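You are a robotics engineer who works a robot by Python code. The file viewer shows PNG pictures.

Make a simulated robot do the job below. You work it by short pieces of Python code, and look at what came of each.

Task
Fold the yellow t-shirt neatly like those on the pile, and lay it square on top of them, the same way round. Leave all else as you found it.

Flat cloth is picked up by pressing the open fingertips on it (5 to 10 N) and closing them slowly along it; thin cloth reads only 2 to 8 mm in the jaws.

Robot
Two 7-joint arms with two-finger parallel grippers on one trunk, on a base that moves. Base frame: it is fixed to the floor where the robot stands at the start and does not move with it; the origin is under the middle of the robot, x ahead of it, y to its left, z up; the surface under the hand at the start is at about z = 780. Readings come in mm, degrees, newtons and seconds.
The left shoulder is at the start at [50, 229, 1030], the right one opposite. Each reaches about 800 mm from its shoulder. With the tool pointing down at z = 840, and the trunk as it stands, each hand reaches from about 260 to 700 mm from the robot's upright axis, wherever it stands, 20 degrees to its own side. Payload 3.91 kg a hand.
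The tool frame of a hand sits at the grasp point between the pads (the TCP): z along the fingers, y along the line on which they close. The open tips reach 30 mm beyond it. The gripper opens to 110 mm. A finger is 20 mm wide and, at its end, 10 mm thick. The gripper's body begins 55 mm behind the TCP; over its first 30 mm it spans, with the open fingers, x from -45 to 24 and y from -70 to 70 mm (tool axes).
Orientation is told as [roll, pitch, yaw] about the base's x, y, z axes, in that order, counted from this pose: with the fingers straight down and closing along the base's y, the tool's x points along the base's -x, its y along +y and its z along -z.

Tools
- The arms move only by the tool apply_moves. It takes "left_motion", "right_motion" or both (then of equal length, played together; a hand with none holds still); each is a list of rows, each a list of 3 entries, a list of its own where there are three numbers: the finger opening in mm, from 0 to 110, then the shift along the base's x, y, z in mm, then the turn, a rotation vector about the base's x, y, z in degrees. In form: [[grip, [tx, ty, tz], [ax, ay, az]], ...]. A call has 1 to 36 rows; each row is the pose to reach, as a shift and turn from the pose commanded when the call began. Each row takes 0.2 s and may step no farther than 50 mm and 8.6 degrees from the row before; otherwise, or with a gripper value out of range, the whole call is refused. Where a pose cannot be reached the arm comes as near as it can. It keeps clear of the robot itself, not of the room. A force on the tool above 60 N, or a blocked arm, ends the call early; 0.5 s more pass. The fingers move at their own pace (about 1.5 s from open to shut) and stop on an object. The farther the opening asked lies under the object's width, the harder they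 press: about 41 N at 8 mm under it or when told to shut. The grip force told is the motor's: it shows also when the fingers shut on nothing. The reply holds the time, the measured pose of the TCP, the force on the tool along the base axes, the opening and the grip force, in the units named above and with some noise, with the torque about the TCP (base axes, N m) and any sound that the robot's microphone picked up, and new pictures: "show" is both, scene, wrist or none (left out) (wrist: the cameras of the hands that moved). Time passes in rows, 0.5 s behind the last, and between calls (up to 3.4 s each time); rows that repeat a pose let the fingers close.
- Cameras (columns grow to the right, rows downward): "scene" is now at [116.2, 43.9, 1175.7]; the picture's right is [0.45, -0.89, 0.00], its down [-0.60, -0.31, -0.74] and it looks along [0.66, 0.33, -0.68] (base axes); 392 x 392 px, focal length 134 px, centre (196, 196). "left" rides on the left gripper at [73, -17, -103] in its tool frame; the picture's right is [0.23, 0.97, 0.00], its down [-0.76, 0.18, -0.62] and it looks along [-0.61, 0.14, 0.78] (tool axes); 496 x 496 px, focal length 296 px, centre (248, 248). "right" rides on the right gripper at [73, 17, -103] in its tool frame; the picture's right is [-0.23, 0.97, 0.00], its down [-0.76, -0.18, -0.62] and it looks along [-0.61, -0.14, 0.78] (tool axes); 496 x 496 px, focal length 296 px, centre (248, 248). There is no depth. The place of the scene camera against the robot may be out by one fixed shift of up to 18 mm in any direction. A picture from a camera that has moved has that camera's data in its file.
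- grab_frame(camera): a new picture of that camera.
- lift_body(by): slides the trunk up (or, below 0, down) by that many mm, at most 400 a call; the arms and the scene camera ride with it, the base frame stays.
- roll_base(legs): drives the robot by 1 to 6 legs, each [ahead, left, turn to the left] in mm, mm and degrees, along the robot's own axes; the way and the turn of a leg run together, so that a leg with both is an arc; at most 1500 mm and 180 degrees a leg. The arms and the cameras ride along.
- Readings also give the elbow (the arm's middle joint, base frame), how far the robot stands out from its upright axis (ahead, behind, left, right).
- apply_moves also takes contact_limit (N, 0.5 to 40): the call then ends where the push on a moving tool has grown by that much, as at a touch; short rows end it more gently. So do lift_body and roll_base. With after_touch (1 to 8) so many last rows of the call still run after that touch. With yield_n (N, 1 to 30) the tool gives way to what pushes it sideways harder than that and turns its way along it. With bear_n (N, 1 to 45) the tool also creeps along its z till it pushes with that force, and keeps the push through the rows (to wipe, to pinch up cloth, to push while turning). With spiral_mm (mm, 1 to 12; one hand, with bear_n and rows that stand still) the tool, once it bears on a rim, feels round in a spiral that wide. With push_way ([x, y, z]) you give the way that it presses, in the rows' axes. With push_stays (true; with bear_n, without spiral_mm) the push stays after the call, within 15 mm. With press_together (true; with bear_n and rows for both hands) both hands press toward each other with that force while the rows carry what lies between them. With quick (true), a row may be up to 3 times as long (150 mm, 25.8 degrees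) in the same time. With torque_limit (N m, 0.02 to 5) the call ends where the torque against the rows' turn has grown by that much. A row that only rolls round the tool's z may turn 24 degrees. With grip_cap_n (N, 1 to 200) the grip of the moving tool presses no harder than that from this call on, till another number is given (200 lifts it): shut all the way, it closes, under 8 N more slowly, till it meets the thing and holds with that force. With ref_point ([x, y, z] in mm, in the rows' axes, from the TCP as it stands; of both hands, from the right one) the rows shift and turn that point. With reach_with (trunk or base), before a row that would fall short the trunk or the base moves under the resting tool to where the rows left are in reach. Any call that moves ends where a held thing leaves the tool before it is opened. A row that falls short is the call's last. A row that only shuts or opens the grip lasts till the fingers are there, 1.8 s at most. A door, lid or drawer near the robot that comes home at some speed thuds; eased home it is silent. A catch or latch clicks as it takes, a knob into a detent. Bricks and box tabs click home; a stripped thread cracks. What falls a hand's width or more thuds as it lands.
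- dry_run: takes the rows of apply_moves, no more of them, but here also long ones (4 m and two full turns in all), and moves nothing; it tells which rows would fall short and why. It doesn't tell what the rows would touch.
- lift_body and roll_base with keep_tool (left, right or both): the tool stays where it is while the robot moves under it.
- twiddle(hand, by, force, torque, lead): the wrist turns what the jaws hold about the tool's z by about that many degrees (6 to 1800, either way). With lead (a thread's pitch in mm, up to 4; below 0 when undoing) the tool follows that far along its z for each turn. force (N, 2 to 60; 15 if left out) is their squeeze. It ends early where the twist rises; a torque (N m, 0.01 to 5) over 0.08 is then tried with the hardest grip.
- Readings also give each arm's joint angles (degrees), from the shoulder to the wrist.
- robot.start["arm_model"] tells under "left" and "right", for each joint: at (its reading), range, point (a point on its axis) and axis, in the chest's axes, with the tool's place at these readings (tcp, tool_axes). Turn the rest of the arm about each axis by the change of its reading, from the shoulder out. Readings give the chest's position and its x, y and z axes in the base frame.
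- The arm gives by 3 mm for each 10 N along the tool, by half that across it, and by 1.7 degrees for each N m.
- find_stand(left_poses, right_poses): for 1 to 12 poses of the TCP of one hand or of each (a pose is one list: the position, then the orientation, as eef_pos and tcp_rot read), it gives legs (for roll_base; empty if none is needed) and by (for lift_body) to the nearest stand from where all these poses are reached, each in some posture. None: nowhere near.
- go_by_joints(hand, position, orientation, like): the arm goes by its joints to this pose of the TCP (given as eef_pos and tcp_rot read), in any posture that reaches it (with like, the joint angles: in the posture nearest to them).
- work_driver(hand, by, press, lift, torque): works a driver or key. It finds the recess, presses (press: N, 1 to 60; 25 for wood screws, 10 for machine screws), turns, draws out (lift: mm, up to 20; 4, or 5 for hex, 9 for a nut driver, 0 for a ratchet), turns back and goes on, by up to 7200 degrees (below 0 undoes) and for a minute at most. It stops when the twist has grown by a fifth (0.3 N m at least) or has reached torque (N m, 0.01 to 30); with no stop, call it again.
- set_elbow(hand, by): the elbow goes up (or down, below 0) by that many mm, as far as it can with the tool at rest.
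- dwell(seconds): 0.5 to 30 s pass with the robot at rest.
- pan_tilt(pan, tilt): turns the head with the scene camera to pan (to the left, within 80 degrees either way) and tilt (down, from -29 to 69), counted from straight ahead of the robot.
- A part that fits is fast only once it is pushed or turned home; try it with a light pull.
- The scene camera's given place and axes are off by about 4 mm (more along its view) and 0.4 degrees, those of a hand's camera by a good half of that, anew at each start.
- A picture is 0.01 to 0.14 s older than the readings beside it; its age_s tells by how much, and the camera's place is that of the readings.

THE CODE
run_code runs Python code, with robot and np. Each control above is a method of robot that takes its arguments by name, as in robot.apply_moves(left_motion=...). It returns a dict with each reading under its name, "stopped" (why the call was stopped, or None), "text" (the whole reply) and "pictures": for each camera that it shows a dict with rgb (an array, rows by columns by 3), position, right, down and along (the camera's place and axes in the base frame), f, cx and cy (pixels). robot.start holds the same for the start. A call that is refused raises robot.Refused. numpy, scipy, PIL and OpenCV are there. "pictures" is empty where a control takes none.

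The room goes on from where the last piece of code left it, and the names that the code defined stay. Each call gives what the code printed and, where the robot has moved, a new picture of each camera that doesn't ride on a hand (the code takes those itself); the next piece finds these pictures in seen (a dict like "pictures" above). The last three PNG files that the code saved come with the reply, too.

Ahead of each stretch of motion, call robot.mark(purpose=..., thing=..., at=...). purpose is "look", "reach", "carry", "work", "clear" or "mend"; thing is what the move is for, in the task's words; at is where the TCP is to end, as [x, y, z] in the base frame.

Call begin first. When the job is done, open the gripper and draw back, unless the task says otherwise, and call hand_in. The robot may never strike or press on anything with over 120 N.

Request:
begin()

```text
The code runs in /workdir/runs/start0.
t: 0.0
left_eef_pos: [349.9, 387.5, 921.2]
left_tcp_rot: [0.1, 0.0, 0.0]
left_force: [-0.3, 0.7, -0.6]
left_ft_torque: [-0.01, 0.02, -0.02]
left_grip_width: 110.3
left_grasp_force: 0.0
left_joint angles: [41.0, 76.5, -18.6, 118.1, 91.7, -115.2, 35.4]
left_elbow: [116.4, 529.4, 983.3]
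right_eef_pos: [415.4, 33.0, 943.5]
right_tcp_rot: [0.0, 0.0, 0.0]
right_force: [-0.4, 0.2, 0.1]
right_ft_torque: [-0.02, 0.02, -0.03]
right_grip_width: 110.0
right_grasp_force: 0.0
right_joint angles: [90.9, 7.0, -72.3, 89.6, -89.2, 107.8, -97.1]
right_elbow: [358.0, -248.2, 1042.9]
trunk travel left (down, up): [-250.0, 253.0]
robot x, y, heading: [1.9, 0.1, 0.1]
stands out: [460.0, 295.0, 598.0, 308.0]
chest position: [-1.0, -0.1, 1030.6]
chest axes: [[1.0, 0.0, 0.0], [0.0, 1.0, 0.0], [0.0, 0.0, 1.0]]
head pan, tilt: [26.8, 42.6]
at 0 s; pictures: scene
```

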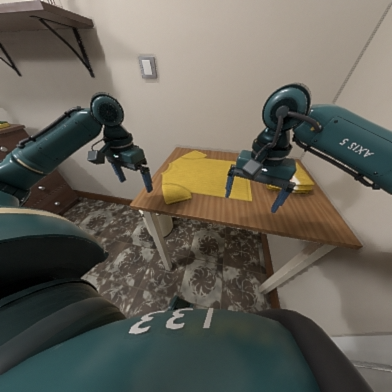

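```python
from PIL import Image
import json
print(robot.start.keys())
def save(p,name,s=2):
    im=Image.fromarray(p['rgb'].astype(np.uint8)); im=im.resize((im.width*s,im.height*s),Image.LANCZOS); im.save(name)
P={}
for c in ['scene','left','right']:
    r=robot.grab_frame(camera=c)
    p=r['pictures'][c]; P[c]=p
    print(c,{k:v for k,v in p.items() if k!='rgb'})
    save(p,c+'.png',3 if c=='scene' else 2)
print(robot.start['arm_model'])
```

```text
dict_keys(['stopped', 'text', 't', 'left_eef_pos', 'left_tcp_rot', 'left_force', 'left_ft_torque', 'left_grip_width', 'left_grasp_force', 'left_joint angles', 'left_elbow', 'right_eef_pos', 'right_tcp_rot', 'right_force', 'right_ft_torque', 'right_grip_width', 'right_grasp_force', 'right_joint angles', 'right_elbow', 'trunk travel left (down, up)', 'robot x, y, heading', 'stands out', 'chest position', 'chest axes', 'head pan, tilt', 'pictures', 'arm_model'])
scene {'position': array([ 116.2,   43.9, 1175.7]), 'right': array([ 0.451 , -0.8925,  0.    ]), 'down': array([-0.6042, -0.3053, -0.736 ]), 'along': array([ 0.6569,  0.3319, -0.677 ]), 'f': 133.9, 'cx': 196.0, 'cy': 196.0, 'age_s': 0.037}
left {'position': array([ 274.9,  370. , 1024.9]), 'right': array([-2.274e-01,  9.738e-01,  9.000e-04]), 'down': array([0.7619, 0.1775, 0.6228]), 'along': array([ 0.6064,  0.1423, -0.7823]), 'f': 296.4, 'cx': 248.0, 'cy': 248.0, 'age_s': 0.051}
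right {'position': array([ 342.9,   50.5, 1046.3]), 'right': array([2.257e-01, 9.742e-01, 2.000e-04]), 'down': array([ 0.7624, -0.1767,  0.6225]), 'along': array([ 0.6064, -0.1404, -0.7826]), 'f': 296.4, 'cx': 248.0, 'cy': 248.0, 'age_s': 0.033}
{'left': {'at': [41.02, 76.46, -18.64, 118.11, 91.7, -115.17, 35.42], 'range': [[-66.0, 170.0], [-23.0, 147.0], [-147.0, 147.0], [2.0, 144.0], [-164.0, 164.0], [-115.0, 115.0], [-172.0, 172.0]], 'point': [[50.0, 164.6, 0.0], [50.0, 229.0, 0.0], [64.3, 319.4, -16.4], [116.0, 528.9, -47.0], [198.2, 495.0, -5.7], [348.8, 388.1, 81.1], [348.8, 388.1, 26.1]], 'axis': [[0.0, -1.0, 0.0], [0.7544, 0.0, 0.6564], [-0.1537, -0.9722, 0.1767], [0.3636, -0.2219, -0.9047], [-0.738, 0.5241, -0.4251], [-0.579, -0.8153, 0.0001], [0.0002, 0.0, 1.0]], 'slides': [False, False, False, False, False, False, False], 'tcp': [348.8, 388.1, -108.9], 'tool_axes': [[-1.0, -0.0006, 0.0002], [-0.0006, 1.0, 0.0], [-0.0002, 0.0, -1.0]]}, 'right': {'at': [90.9, 6.99, -72.34, 89.59, -89.19, 107.77, -97.13], 'range': [[-66.0, 170.0], [-23.0, 147.0], [-147.0, 147.0], [2.0, 144.0], [-164.0, 164.0], [-115.0, 115.0], [-172.0, 172.0]], 'point': [[50.0, -164.6, 0.0], [50.0, -229.0, 0.0], [142.3, -240.3, 1.4], [359.9, -247.8, 10.9], [391.1, -159.7, 40.5], [415.2, 33.1, 102.8], [415.2, 33.1, 47.8]], 'axis': [[0.0, -1.0, 0.0], [0.0157, 0.0, -0.9999], [0.9925, -0.1216, 0.0156], [-0.0519, -0.3011, 0.9522], [0.1183, 0.9449, 0.3053], [-0.9923, 0.1242, 0.0001], [-0.0001, 0.0001, -1.0]], 'slides': [False, False, False, False, False, False, False], 'tcp': [415.2, 33.1, -87.2], 'tool_axes': [[-1.0, 0.0001, 0.0001], [0.0001, 1.0, 0.0001], [-0.0001, 0.0001, -1.0]]}}
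at 0 s; pictures: scene.png, left.png, right.png
```

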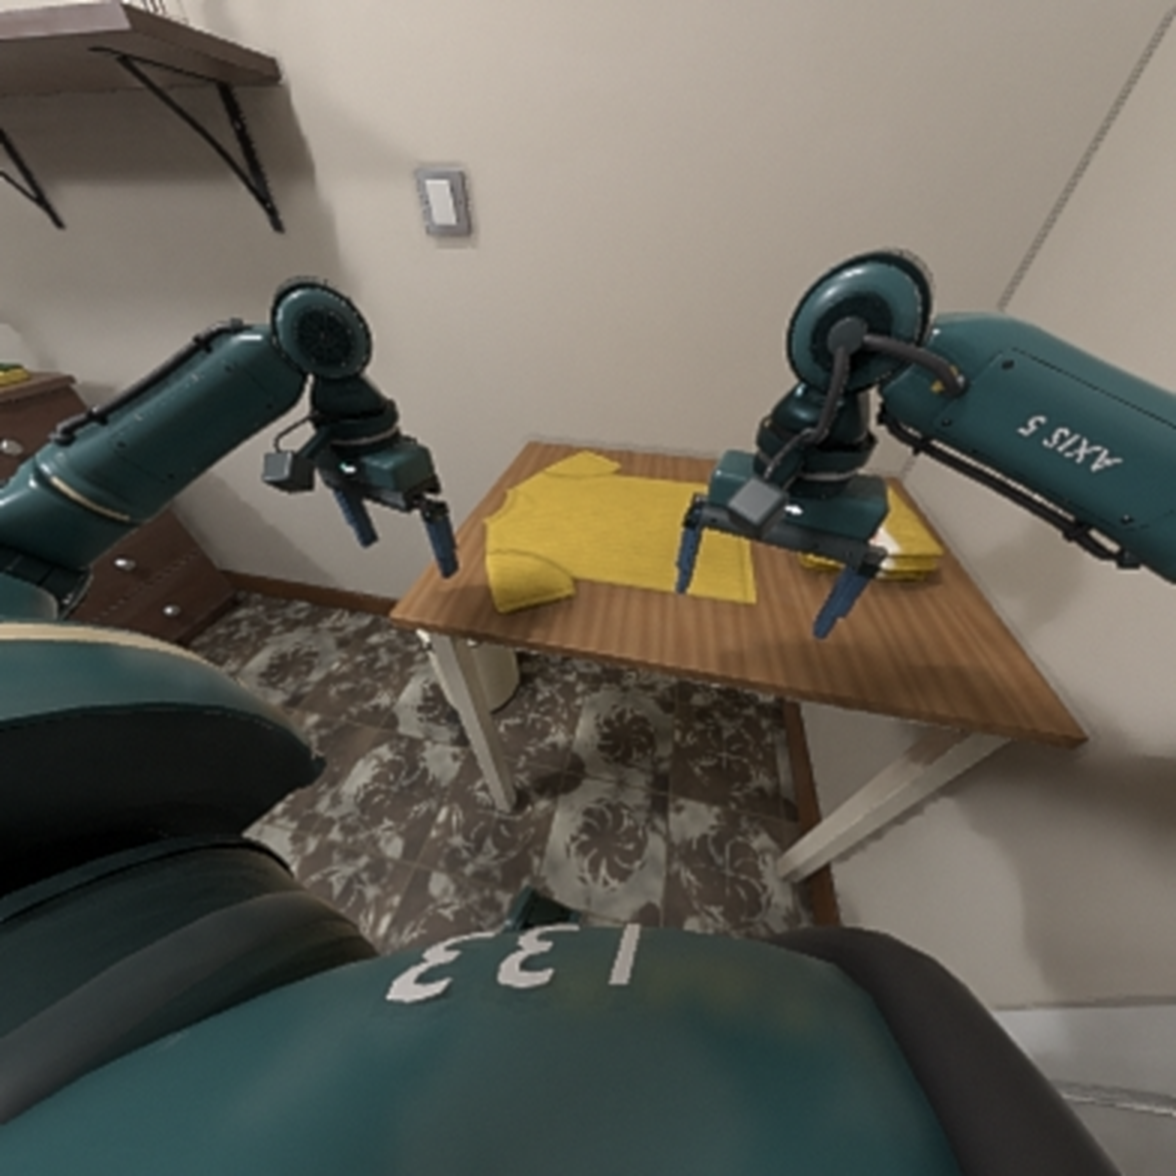

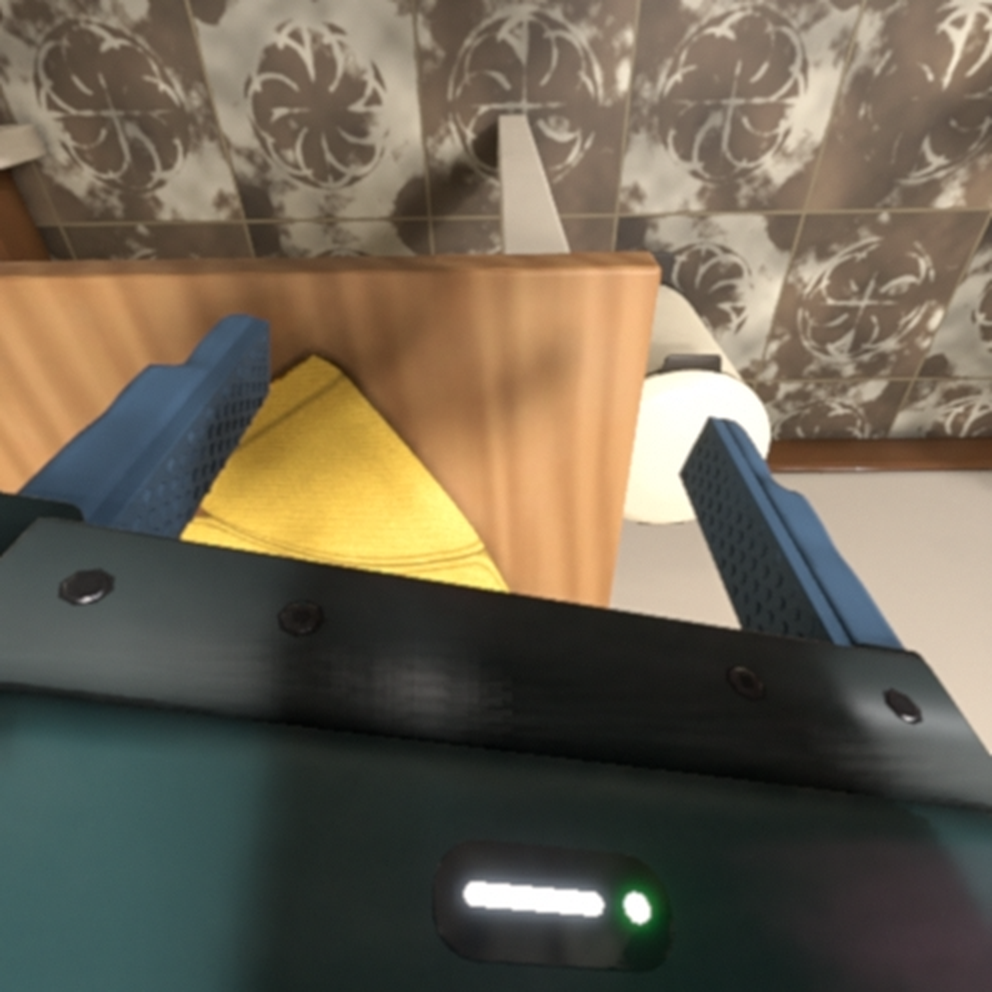

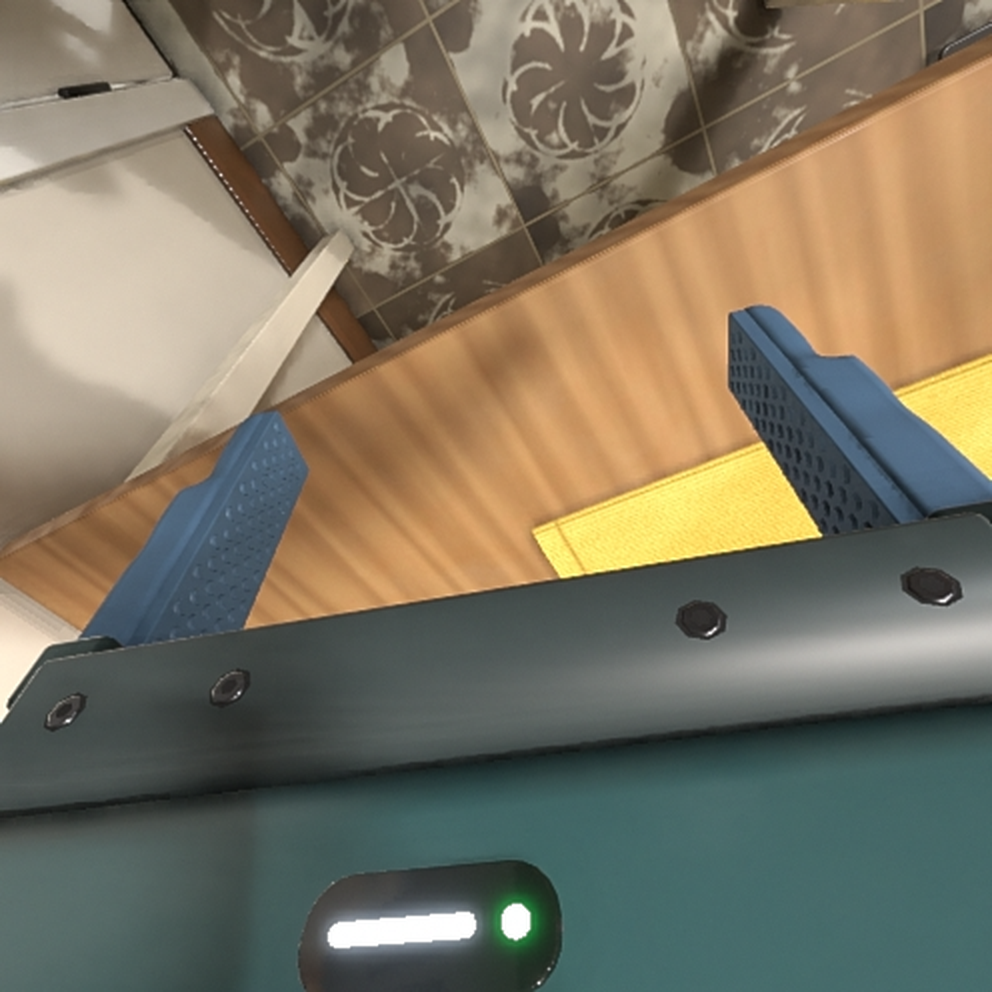

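```python
import cv2
from PIL import ImageDraw
def proj(p,X):
    X=np.asarray(X,float); d=X-np.array(p['position'])
    z=d@np.array(p['along']); return np.stack([p['cx']+p['f']*(d@np.array(p['right']))/z, p['cy']+p['f']*(d@np.array(p['down']))/z],-1),z
def ray(p,u,v):
    return np.array(p['along'])+(u-p['cx'])/p['f']*np.array(p['right'])+(v-p['cy'])/p['f']*np.array(p['down'])
def bp(p,u,v,z=780):
    d=ray(p,u,v); o=np.array(p['position']); return o+d*(z-o[2])/d[2]
def top(p,name,xr=(250,1000),yr=(-450,650),z=780,s=1.0,grid=50):
    xs=np.arange(xr[1],xr[0],-1/s); ys=np.arange(yr[1],yr[0],-1/s)
    X,Y=np.meshgrid(xs,ys,indexing='ij')
    uv,zz=proj(p,np.stack([X,Y,np.full_like(X,z)],-1))
    uv[zz<=0]=-10
    im=cv2.remap(p['rgb'].astype(np.uint8),(uv[...,0]-0.5).astype(np.float32),(uv[...,1]-0.5).astype(np.float32),cv2.INTER_CUBIC)
    I=Image.fromarray(im); D=ImageDraw.Draw(I,'RGBA')
    if grid:
        for x in range(int(np.ceil(xr[0]/grid))*grid,xr[1],grid):
            D.line([(0,(xr[1]-x)*s),(I.width,(xr[1]-x)*s)],fill=(0,255,255,60)); D.text((2,(xr[1]-x)*s),str(x),fill=(0,255,255,255))
        for y in range(int(np.ceil(yr[0]/grid))*grid,yr[1],grid):
            D.line([((yr[1]-y)*s,0),((yr[1]-y)*s,I.height)],fill=(0,255,255,60)); D.text(((yr[1]-y)*s+2,2),str(y),fill=(0,255,255,255))
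    if name: I.save(name)
    return im
top(P['scene'],'top.png',xr=(200,1100),yr=(-450,750))
im=Image.fromarray(P['scene']['rgb']).crop((120,130,370,260)).resize((1500,780),Image.LANCZOS); im.save('crop.png')
for n,(u,v) in dict(t1=(392,617),t2=(1087,740),t3=(528,442),t4=(900,480)).items(): print(n,bp(P['scene'],u/3,v/3))
print(bp(P['left'],657/2,265/2),bp(P['left'],0,274/2),bp(P['left'],312/2,354/2),bp(P['right'],532/2,529/2),bp(P['right'],0,562/2),bp(P['right'],496,60/2))
```

```text
t1 [329.31092897 447.8374354  780.        ]
t2 [ 525.57488743 -325.63048101  780.        ]
t3 [898.07435173 600.65881423 780.        ]
t4 [1082.18674332 -186.70571938  780.        ]
[334.10776271 450.68390386 780.        ] [398.12024206 191.92954758 780.        ] [404.86543071 316.78191497 780.        ] [578.7982888   18.07314414 780.        ] [ 530.43547306 -313.49196092  780.        ] [393.25065735 223.27330713 780.        ]
at 0 s; pictures: top.png, crop.png
```

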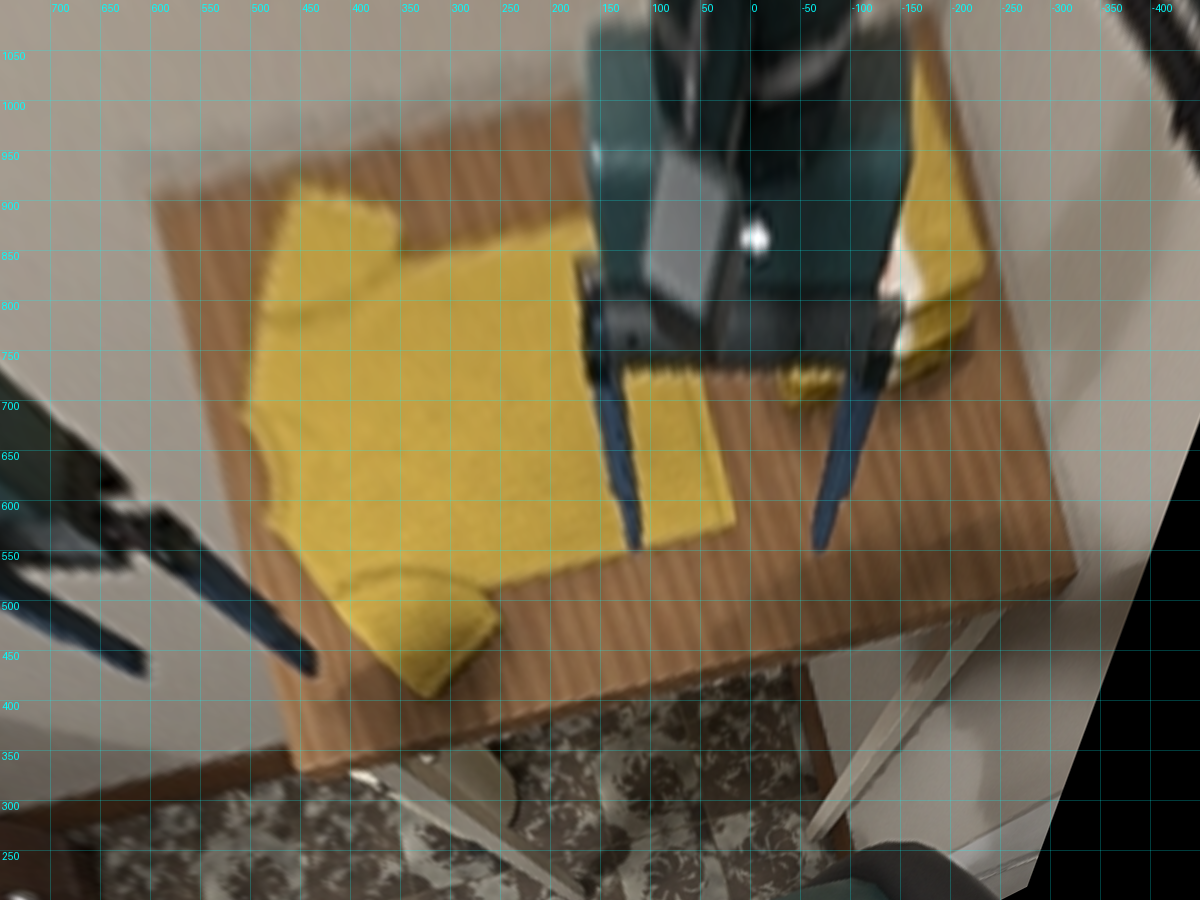

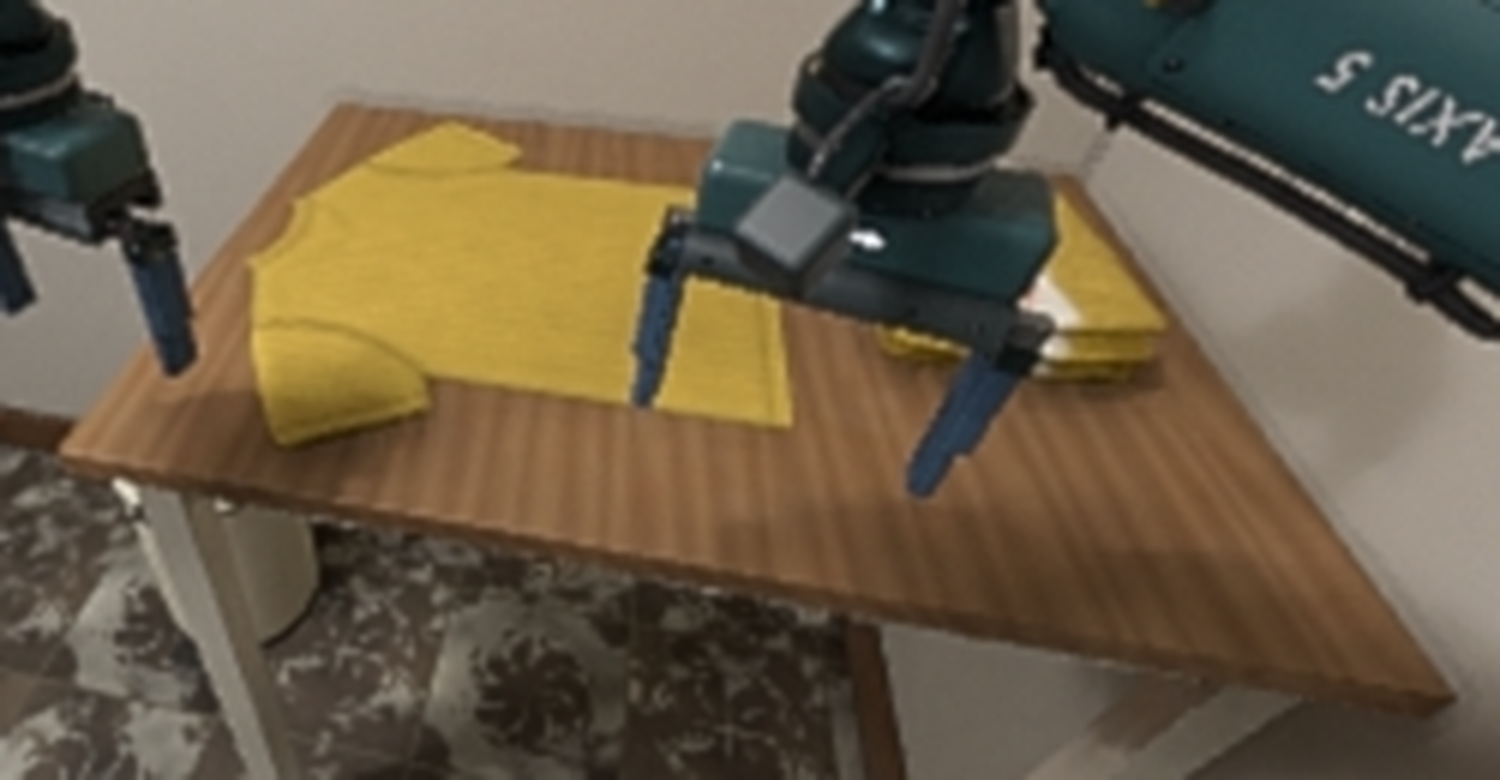

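```python
from scipy.spatial.transform import Rotation as Rot
a=bp(P['left'],657/2,265/2); b=bp(P['right'],0,562/2)
TH=np.degrees(np.arctan2(b[0]-a[0],a[1]-b[1])); print('table angle',TH)
RT=Rot.from_euler('z',TH,degrees=True).as_matrix()
def T2B(X): return np.asarray(X,float)@RT.T
def B2T(X): return np.asarray(X,float)@RT
def camT(p):
    q=dict(p)
    for k in ['position','right','down','along']: q[k]=B2T(p[k])
    return q
np.set_printoptions(precision=1,suppress=True)
S=camT(P['scene']);L=camT(P['left']);Rr=camT(P['right'])
print('corner',B2T(a),B2T(b))
print('left leg foot',bp(L,500/2,115/2,0),bp(L,527/2,115/2,0),bp(S,508/3,810/3,0))
print('right leg foot',bp(Rr,345/2,232/2,0),bp(S,785/3,880/3,0))
print('wall back',bp(L,900/2,440/2,0),bp(S,300/3,610/3,0))
print('wall right',bp(Rr,190/2,130/2,0),bp(Rr,340/2,290/2,0),bp(S,790/3,760/3,0))
print('bin',bp(Rr,960/2,45/2,0),bp(S,495/3,710/3,0))
for z in (50,150,250): print('base bit',bp(P['scene'],528/3,888/3,z),bp(P['scene'],575/3,912/3,z))
top(S,'top.png',xr=(350,1100),yr=(-500,450),s=1.3)
Image.fromarray(P['scene']['rgb']).crop((140,270,230,330)).resize((900,600),Image.LANCZOS).save('crop.png')
def pose(xyz,yaw=0,pitch=0,roll=0): return list(map(float,T2B(xyz)))+[roll,pitch,yaw+TH]
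print(robot.find_stand(left_poses=[pose([490,190,810]),pose([790,190,830])],right_poses=[pose([570,-110,810]),pose([720,-110,830])]))
print(robot.find_stand(left_poses=[pose([985,190,810]),pose([680,190,830])],right_poses=[pose([895,-110,810]),pose([750,-110,830])]))
print(robot.find_stand(left_poses=[pose([985,190,810],pitch=-30),pose([490,190,810])],right_poses=[pose([895,-110,810]),pose([570,-110,830])]))
```

```text
table angle 14.408489492588863
corner [435.7 353.4 780. ] [ 435.7 -435.6  780. ]
left leg foot [462.5 294.3   0. ] [463.4 333.8   0. ] [460.5 308.9   0. ]
right leg foot [ 468.8 -384.1    0. ] [ 456.7 -400.2    0. ]
wall back [1045.9 1106.9    0. ] [ 990.  1407.2    0. ]
wall right [ 242.2 -504.5    0. ] [ 543.4 -450.1    0. ] [ 767.8 -454.9    0. ]
bin [665.3 531.9   0. ] [734.9 457.5   0. ]
base bit [243.1 261.6  50. ] [253.5 145.4  50. ]
base bit [231.8 242.2 150. ] [241.3 136.4 150. ]
base bit [220.6 222.9 250. ] [229.1 127.3 250. ]
{'stopped': None, 'text': 'legs: [[225.0, 0.0, 0.0], [0.0, 0.0, 15.0]]\nby: 0.0', 'legs': [[225.0, 0.0, 0.0], [0.0, 0.0, 15.0]], 'by': 0.0, 'pictures': {}}
{'stopped': None, 'text': 'legs: None\nby: None', 'legs': None, 'by': None, 'pictures': {}}
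{'stopped': None, 'text': 'legs: None\nby: None', 'legs': None, 'by': None, 'pictures': {}}
at 0 s; pictures: scene, top.png, crop.png
```

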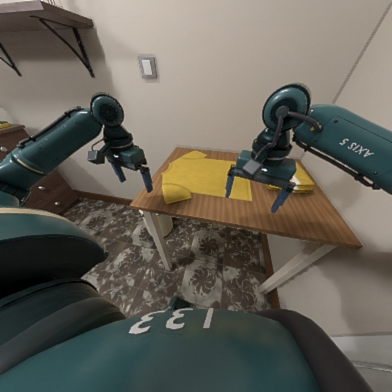

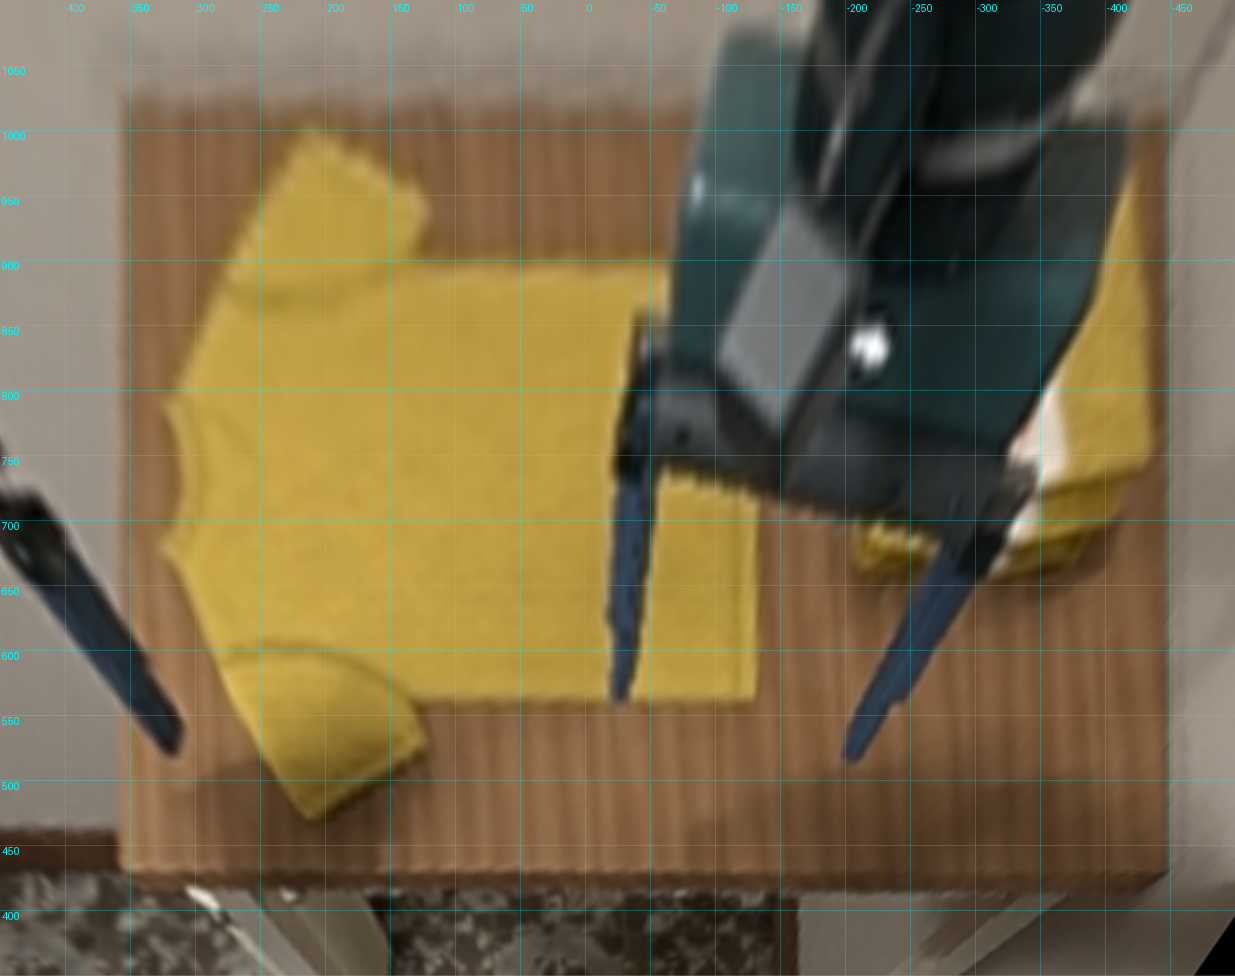

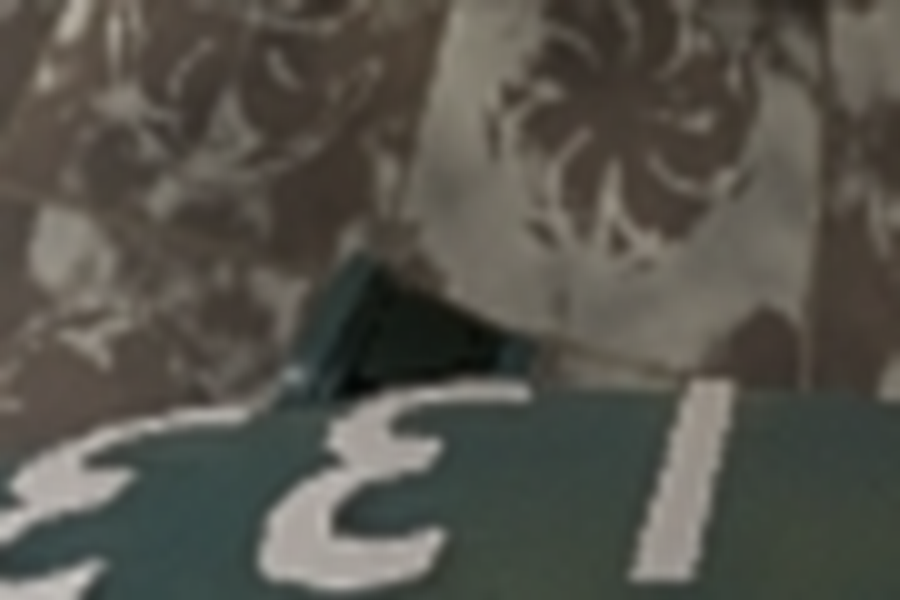

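```python
for x in (800,850,880,900,920,940,960,985):
    for pt in (0,-20,-35,-50):
        r=robot.find_stand(left_poses=[pose([x,190,810],pitch=pt)])
        print(x,pt,r['legs'],r['by'])
```

```text
800 0 [[225.0, 0.0, 0.0]] 0.0
800 -20 [[150.0, 0.0, 0.0]] 0.0
800 -35 [[150.0, 0.0, 0.0]] 0.0
800 -50 [[75.0, 0.0, 0.0]] 0.0
850 0 [[225.0, 0.0, 0.0], [0.0, 0.0, -15.0]] 0.0
850 -20 [[225.0, 0.0, 0.0]] 0.0
850 -35 [[150.0, 75.0, 0.0]] 0.0
850 -50 [[150.0, 0.0, 0.0]] 0.0
880 0 [[225.0, 75.0, 0.0], [0.0, 0.0, -15.0]] 0.0
880 -20 [[225.0, 75.0, 0.0]] 0.0
880 -35 [[225.0, 0.0, 0.0]] 0.0
880 -50 [[150.0, 75.0, 0.0]] 0.0
900 0 [[225.0, 75.0, 0.0], [0.0, 0.0, -15.0]] 0.0
900 -20 [[225.0, 75.0, 0.0]] 0.0
900 -35 [[225.0, 0.0, 0.0]] 0.0
900 -50 [[150.0, 75.0, 0.0]] -100.0
920 0 [[225.0, 75.0, 0.0], [0.0, 0.0, -15.0]] 0.0
920 -20 [[225.0, 0.0, 0.0], [0.0, 0.0, -15.0]] 0.0
920 -35 [[225.0, 75.0, 0.0]] 0.0
920 -50 [[225.0, 0.0, 0.0]] 0.0
940 0 [[225.0, 75.0, 0.0], [0.0, 0.0, -15.0]] 0.0
940 -20 [[225.0, 75.0, 0.0], [0.0, 0.0, -15.0]] 0.0
940 -35 [[225.0, 75.0, 0.0]] 0.0
940 -50 [[225.0, 0.0, 0.0]] 0.0
960 0 [[225.0, 75.0, 0.0], [0.0, 0.0, -15.0]] 0.0
960 -20 [[225.0, 75.0, 0.0], [0.0, 0.0, -15.0]] 0.0
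960 -35 [[225.0, 0.0, 0.0], [0.0, 0.0, -15.0]] 0.0
960 -50 [[225.0, 75.0, 0.0]] 0.0
985 0 [[150.0, 150.0, 0.0], [0.0, 0.0, -60.0]] 0.0
985 -20 [[225.0, 75.0, 0.0], [0.0, 0.0, -15.0]] 0.0
985 -35 [[225.0, 75.0, 0.0], [0.0, 0.0, -15.0]] 0.0
985 -50 [[225.0, 0.0, 0.0], [0.0, 0.0, -15.0]] 0.0
at 0 s; pictures: scene
```

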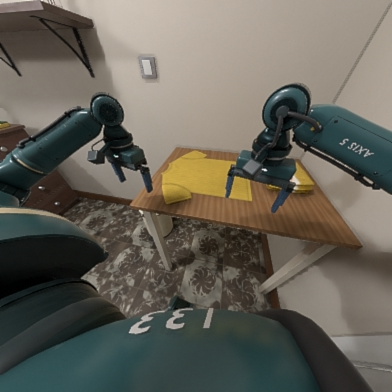

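```python
from scipy.optimize import least_squares
AM=robot.start['arm_model']
R0=np.diag([-1.,1,-1])
def fk(h,q,full=False):
    m=AM[h]; Rm=np.eye(3); t=np.zeros(3); pts=[]
    for i in range(7):
        p=np.array(m['point'][i]); ax=np.array(m['axis'][i]); ax=ax/np.linalg.norm(ax)
        pts.append(Rm@p+t)
        Ri=Rot.from_rotvec(ax*np.radians(q[i]-m['at'][i])).as_matrix()
        t=t+Rm@(p-Ri@p); Rm=Rm@Ri
    P_=Rm@np.array(m['tcp'])+t; A=Rm@np.array(m['tool_axes']).T
    return (P_,A,pts) if full else (P_,A)
def Rrpy(r,p,y): return Rot.from_euler('xyz',[r,p,y],degrees=True).as_matrix()
def ik(h,pos,Rw,q0=None,tries=4):
    m=AM[h]; lo,hi=np.array(m['range']).T
    best=None; rng=np.random.default_rng(0)
    for k in range(tries):
        q=np.array(q0 if q0 is not None else m['at'],float)
        if k: q=q+rng.normal(0,40,7)
        q=np.clip(q,lo+1,hi-1); qs=q.copy()
        def f(q):
            P_,A=fk(h,q); return np.r_[P_-pos,200*Rot.from_matrix(A@(Rw@R0).T).as_rotvec(),0.003*(q-qs)]
        s=least_squares(f,q,bounds=(lo,hi),max_nfev=60)
        e=np.linalg.norm(s.fun[:6])
        if best is None or e<best[0]: best=(e,s.x)
        if e<1: break
    return best
def chk(h,xyz,rpy,st=(240,20,0,1030),q0=None,tries=3):
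    Rb=Rrpy(0,0,st[2]); pos=Rb.T@(np.array(xyz,float)-[st[0],st[1],st[3]])
    e,q=ik(h,pos,Rb.T@Rrpy(*rpy),q0,tries)
    el=Rb@fk(h,q,True)[2][3]+[st[0],st[1],st[3]]
    return round(e,1),q.round(0),el.round(0)
for zt in (1030,950):
  for xyz,rpy in [([490,190,810],(0,0,0)),([490,190,810],(0,0,90)),([490,190,810],(0,0,-90)),([490,190,810],(0,20,-90)),([985,190,810],(0,-30,0)),([985,190,810],(0,-40,0)),([900,190,810],(0,0,0))]:
    print(zt,'L',xyz,rpy,*chk('left',xyz,rpy,(240,20,0,zt)))
  for xyz,rpy in [([570,-110,810],(0,0,0)),([570,-110,810],(0,0,90)),([570,-110,810],(0,0,-90)),([895,-110,810],(0,0,0)),([895,-110,810],(0,0,90))]:
    print(zt,'R',xyz,rpy,*chk('right',xyz,rpy,(240,20,0,zt)))
```

```text
1030 L [490, 190, 810] (0, 0, 0) 11.7 [ 102.   51. -110.  144.   87.  -78.   92.] [ 496.  479. 1066.]
1030 L [490, 190, 810] (0, 0, 90) 14.3 [  42.   46.  -50.  144.   75. -115.  172.] [452. 462. 872.]
1030 L [490, 190, 810] (0, 0, -90) 11.7 [ 102.   51. -111.  144.   88.  -78.    2.] [ 496.  478. 1068.]
1030 L [490, 190, 810] (0, 20, -90) 0.0 [  75.   37.  -87.  142.   83. -115.   15.] [540. 420. 964.]
1030 L [985, 190, 810] (0, -30, 0) 0.0 [ 78.   4. -56.  24.  47. -63.  17.] [596. 254. 978.]
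1030 L [985, 190, 810] (0, -40, 0) 0.0 [ 70.  12. -55.  44.  37. -60.  28.] [582. 297. 937.]
1030 L [900, 190, 810] (0, 0, 0) 1.6 [ 87.  -2. -80.   8.  80. -88.   9.] [ 599.  219. 1015.]
1030 R [570, -110, 810] (0, 0, 0) 0.0 [  74.   43.  -79.  129. -100.   97.  -95.] [ 522. -405.  966.]
1030 R [570, -110, 810] (0, 0, 90) 23.2 [ 120.   31. -128.  133.  -90.   59. -172.] [ 534. -355. 1154.]
1030 R [570, -110, 810] (0, 0, -90) 0.0 [  67.   42.  -73.  129. -102.  102.   -6.] [ 518. -400.  942.]
1030 R [895, -110, 810] (0, 0, 0) 1.8 [  89.   -6. -118.    8.  -63.   85. -167.] [ 596. -159. 1015.]
1030 R [895, -110, 810] (0, 0, 90) 134.8 [ 115.   11. -147.   86. -100.   32. -172.] [ 575. -255. 1145.]
950 L [490, 190, 810] (0, 0, 0) 9.1 [112.  53. -99. 144. 107. -86.  89.] [ 478.  486. 1022.]
950 L [490, 190, 810] (0, 0, 90) 9.0 [ 139.   46. -127.  144.  114.  -67.  172.] [ 448.  460. 1114.]
950 L [490, 190, 810] (0, 0, -90) 9.0 [ 113.   53. -100.  144.  107.  -85.   -1.] [ 477.  485. 1027.]
950 L [490, 190, 810] (0, 20, -90) 0.0 [  90.   37.  -80.  142.  104. -115.   17.] [551. 418. 956.]
950 L [985, 190, 810] (0, -30, 0) 0.0 [ 83.   4. -46.  26.  39. -72.  16.] [600. 254. 928.]
950 L [985, 190, 810] (0, -40, 0) 0.0 [ 74.  10. -42.  47.  30. -71.  23.] [589. 288. 877.]
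950 L [900, 190, 810] (0, 0, 0) 2.5 [ 94.  -2. -82.   8.  83. -95.   9.] [598. 219. 975.]
950 R [570, -110, 810] (0, 0, 0) 0.0 [ 81.  41. -70. 129. -86. 105. -93.] [ 535. -398.  919.]
950 R [570, -110, 810] (0, 0, 90) 26.5 [  74.   35.  -62.  131.  -89.  115. -172.] [ 547. -371.  887.]
950 R [570, -110, 810] (0, 0, -90) 0.0 [ 84.  41. -73. 128. -85. 103.  -3.] [ 534. -400.  930.]
950 R [895, -110, 810] (0, 0, 0) 2.7 [  97.   -6. -121.    8.  -58.   92. -167.] [ 596. -159.  975.]
950 R [895, -110, 810] (0, 0, 90) 149.4 [ 125.   11. -147.   91.  -95.   33. -172.] [ 551. -258. 1111.]
at 0 s; pictures: none, as the robot has not moved
```

```python
ST={}
def upd(r):
    for k,v in r.items():
        if k not in('pictures','text'): ST[k]=v
    return r
upd(robot.start)
def base_T():
    x,y,h=ST['robot x, y, heading']; p=B2T([x,y,0]); return np.array([p[0],p[1],h-TH])
def leg_to(xT,yT,hT=0):
    x,y,h=ST['robot x, y, heading']; tgt=T2B([xT,yT,0]); d=tgt-[x,y,0]; dh=hT+TH-h
    v=Rrpy(0,0,-(h+dh/2))@d/np.sinc(np.radians(dh)/2/np.pi)
    return [float(v[0]),float(v[1]),float(dh)]
def show(r=None):
    for h in('left','right'):
        rp=Rot.from_matrix(RT.T@Rrpy(*ST[h+'_tcp_rot'])).as_euler('xyz',degrees=True)
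        print(h,'T',B2T(ST[h+'_eef_pos']),rp,'F',B2T(ST[h+'_force']),'grip',ST[h+'_grip_width'],ST[h+'_grasp_force'],'elbow',B2T(ST[h+'_elbow']),'q',np.round(ST[h+'_joint angles']))
    print('t',ST['t'],'baseT',base_T(),'chest z',ST['chest position'][2],'stopped',ST['stopped'])
robot.mark(purpose='reach',thing='yellow t-shirt',at=T2B([490,190,810]).tolist())
lg=leg_to(195,45); print(lg)
r=upd(robot.roll_base(legs=[lg])); print(r['text'])
robot.mark(purpose='look',thing='yellow t-shirt and the pile',at=list(ST['right_eef_pos']))
r=upd(robot.pan_tilt(pan=0,tilt=48)); show()
S=camT(r['pictures']['scene']); save(S,'scene.png',3)
top(S,'top.png',xr=(350,1100),yr=(-500,450),s=1.3)
```

```text
[186.46422147751812, 69.25567113094579, 14.308489492588864]
t: 1.8
left_eef_pos: [414.4, 552.3, 920.4]
left_tcp_rot: [0.0, -0.1, 14.1]
left_force: [0.0, 0.3, -0.1]
left_ft_torque: [-0.02, 0.03, 0.02]
left_grip_width: 110.3
left_grasp_force: 0.0
left_joint angles: [41.0, 76.5, -18.6, 118.1, 91.7, -115.2, 35.4]
left_elbow: [151.2, 632.5, 983.3]
right_eef_pos: [565.2, 223.8, 942.7]
right_tcp_rot: [0.0, -0.1, 14.2]
right_force: [0.3, -0.3, -0.7]
right_ft_torque: [-0.02, 0.02, -0.05]
right_grip_width: 110.0
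right_grasp_force: 0.0
right_joint angles: [90.9, 7.0, -72.3, 89.6, -89.2, 107.8, -97.1]
right_elbow: [580.8, -63.8, 1038.9]
trunk travel left (down, up): [-250.0, 253.0]
robot x, y, heading: [173.0, 89.0, 14.2]
stands out: [460.0, 295.0, 598.0, 307.0]
chest position: [170.3, 91.2, 1030.1]
chest axes: [[0.9696, 0.2448, -0.0001], [-0.2448, 0.9696, -0.0003], [0.0, 0.0003, 1.0]]
head pan, tilt: [26.8, 42.6]
left T [539.3 431.9 920.5] [ 0.  -0.1 -0.3] F [ 0.1 -0.   0.2] grip 110.3 0.1 elbow [305.7 576.8 982.7] q [  41.   76.  -19.  118.   92. -115.   35.]
right T [603.7  76.6 943.1] [ 0.  -0.1 -0.2] F [-0.9 -0.2 -0.6] grip 110.0 0.1 elbow [ 547.9 -205.5 1040.2] q [ 91.   7. -72.  90. -89. 108. -97.]
t 3.1 baseT [192.6  44.7  -0.3] chest z 1029.7 stopped None
at 3 s; pictures: scene, scene.png, top.png
```

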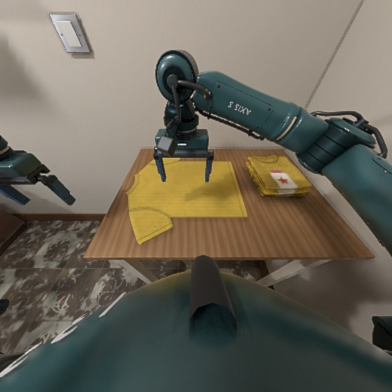

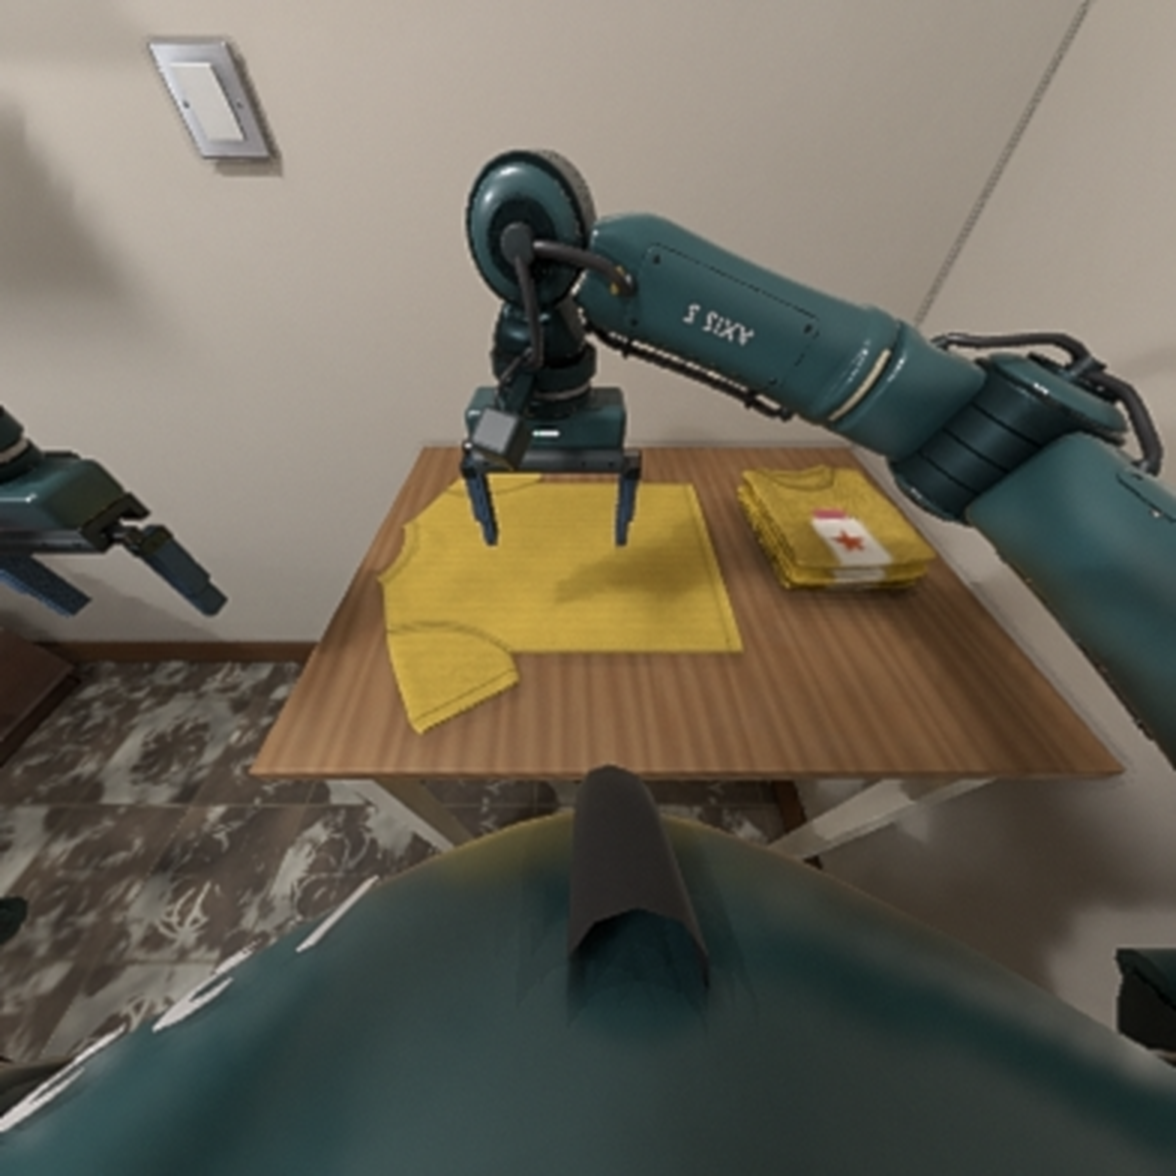

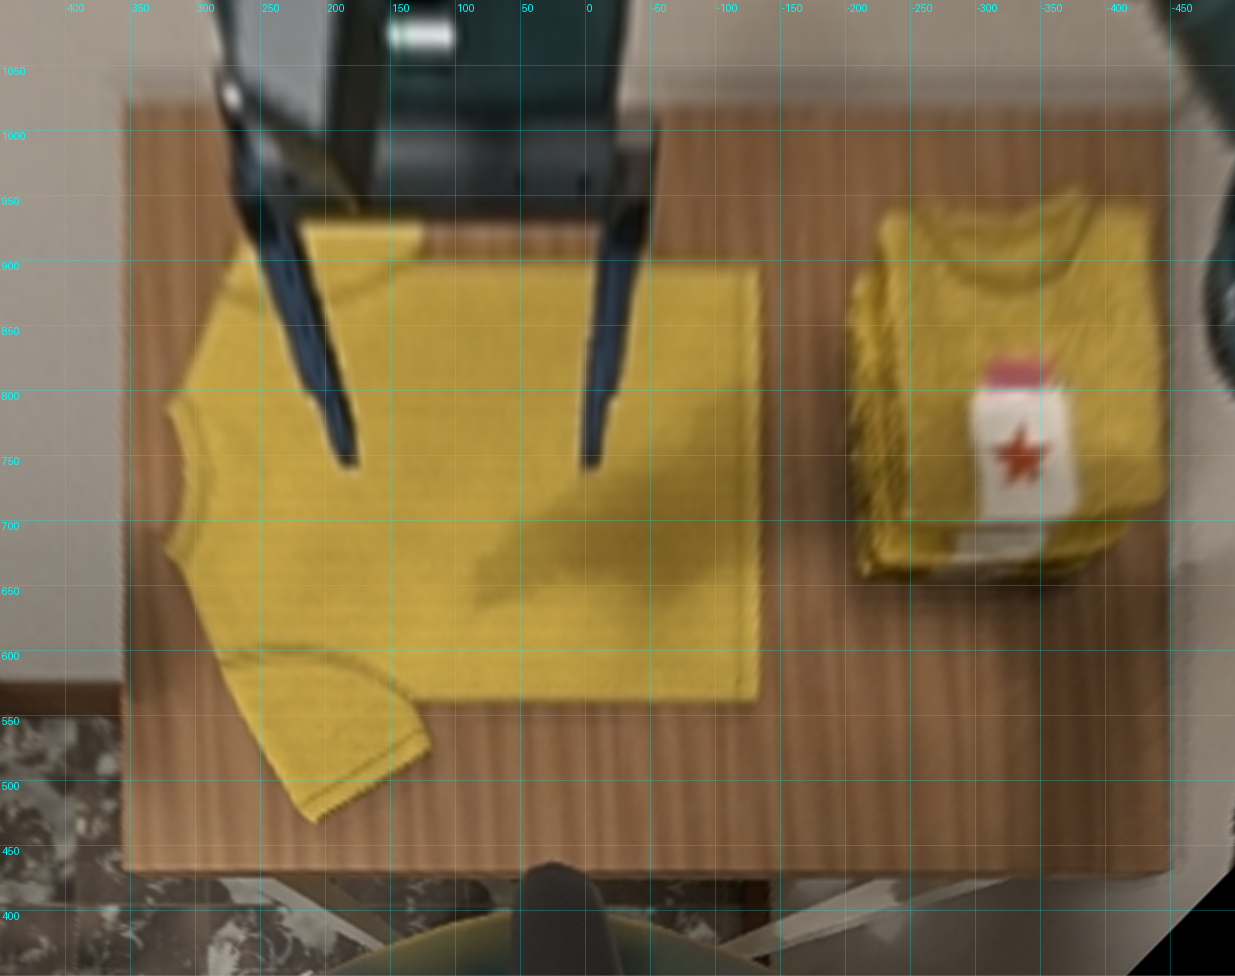

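```python
def grab(c,n=1):
    ps=[robot.grab_frame(camera=c)['pictures'][c] for i in range(n)]
    p=camT(ps[-1]); p['rgb']=np.mean([q['rgb'].astype(float) for q in ps],0).astype(np.uint8); return p
S1=grab('scene',6); R1=grab('right'); L1=grab('left')
Image.fromarray(S1['rgb']).crop((235,145,325,205)).resize((1260,840),Image.BICUBIC).save('crop.png')
save(R1,'right.png'); save(L1,'left.png'); print(S1['position'],ST['t'])
```

```text
[ 309.4   45.1 1167. ] 3.1
at 3 s; pictures: crop.png, right.png, left.png
```

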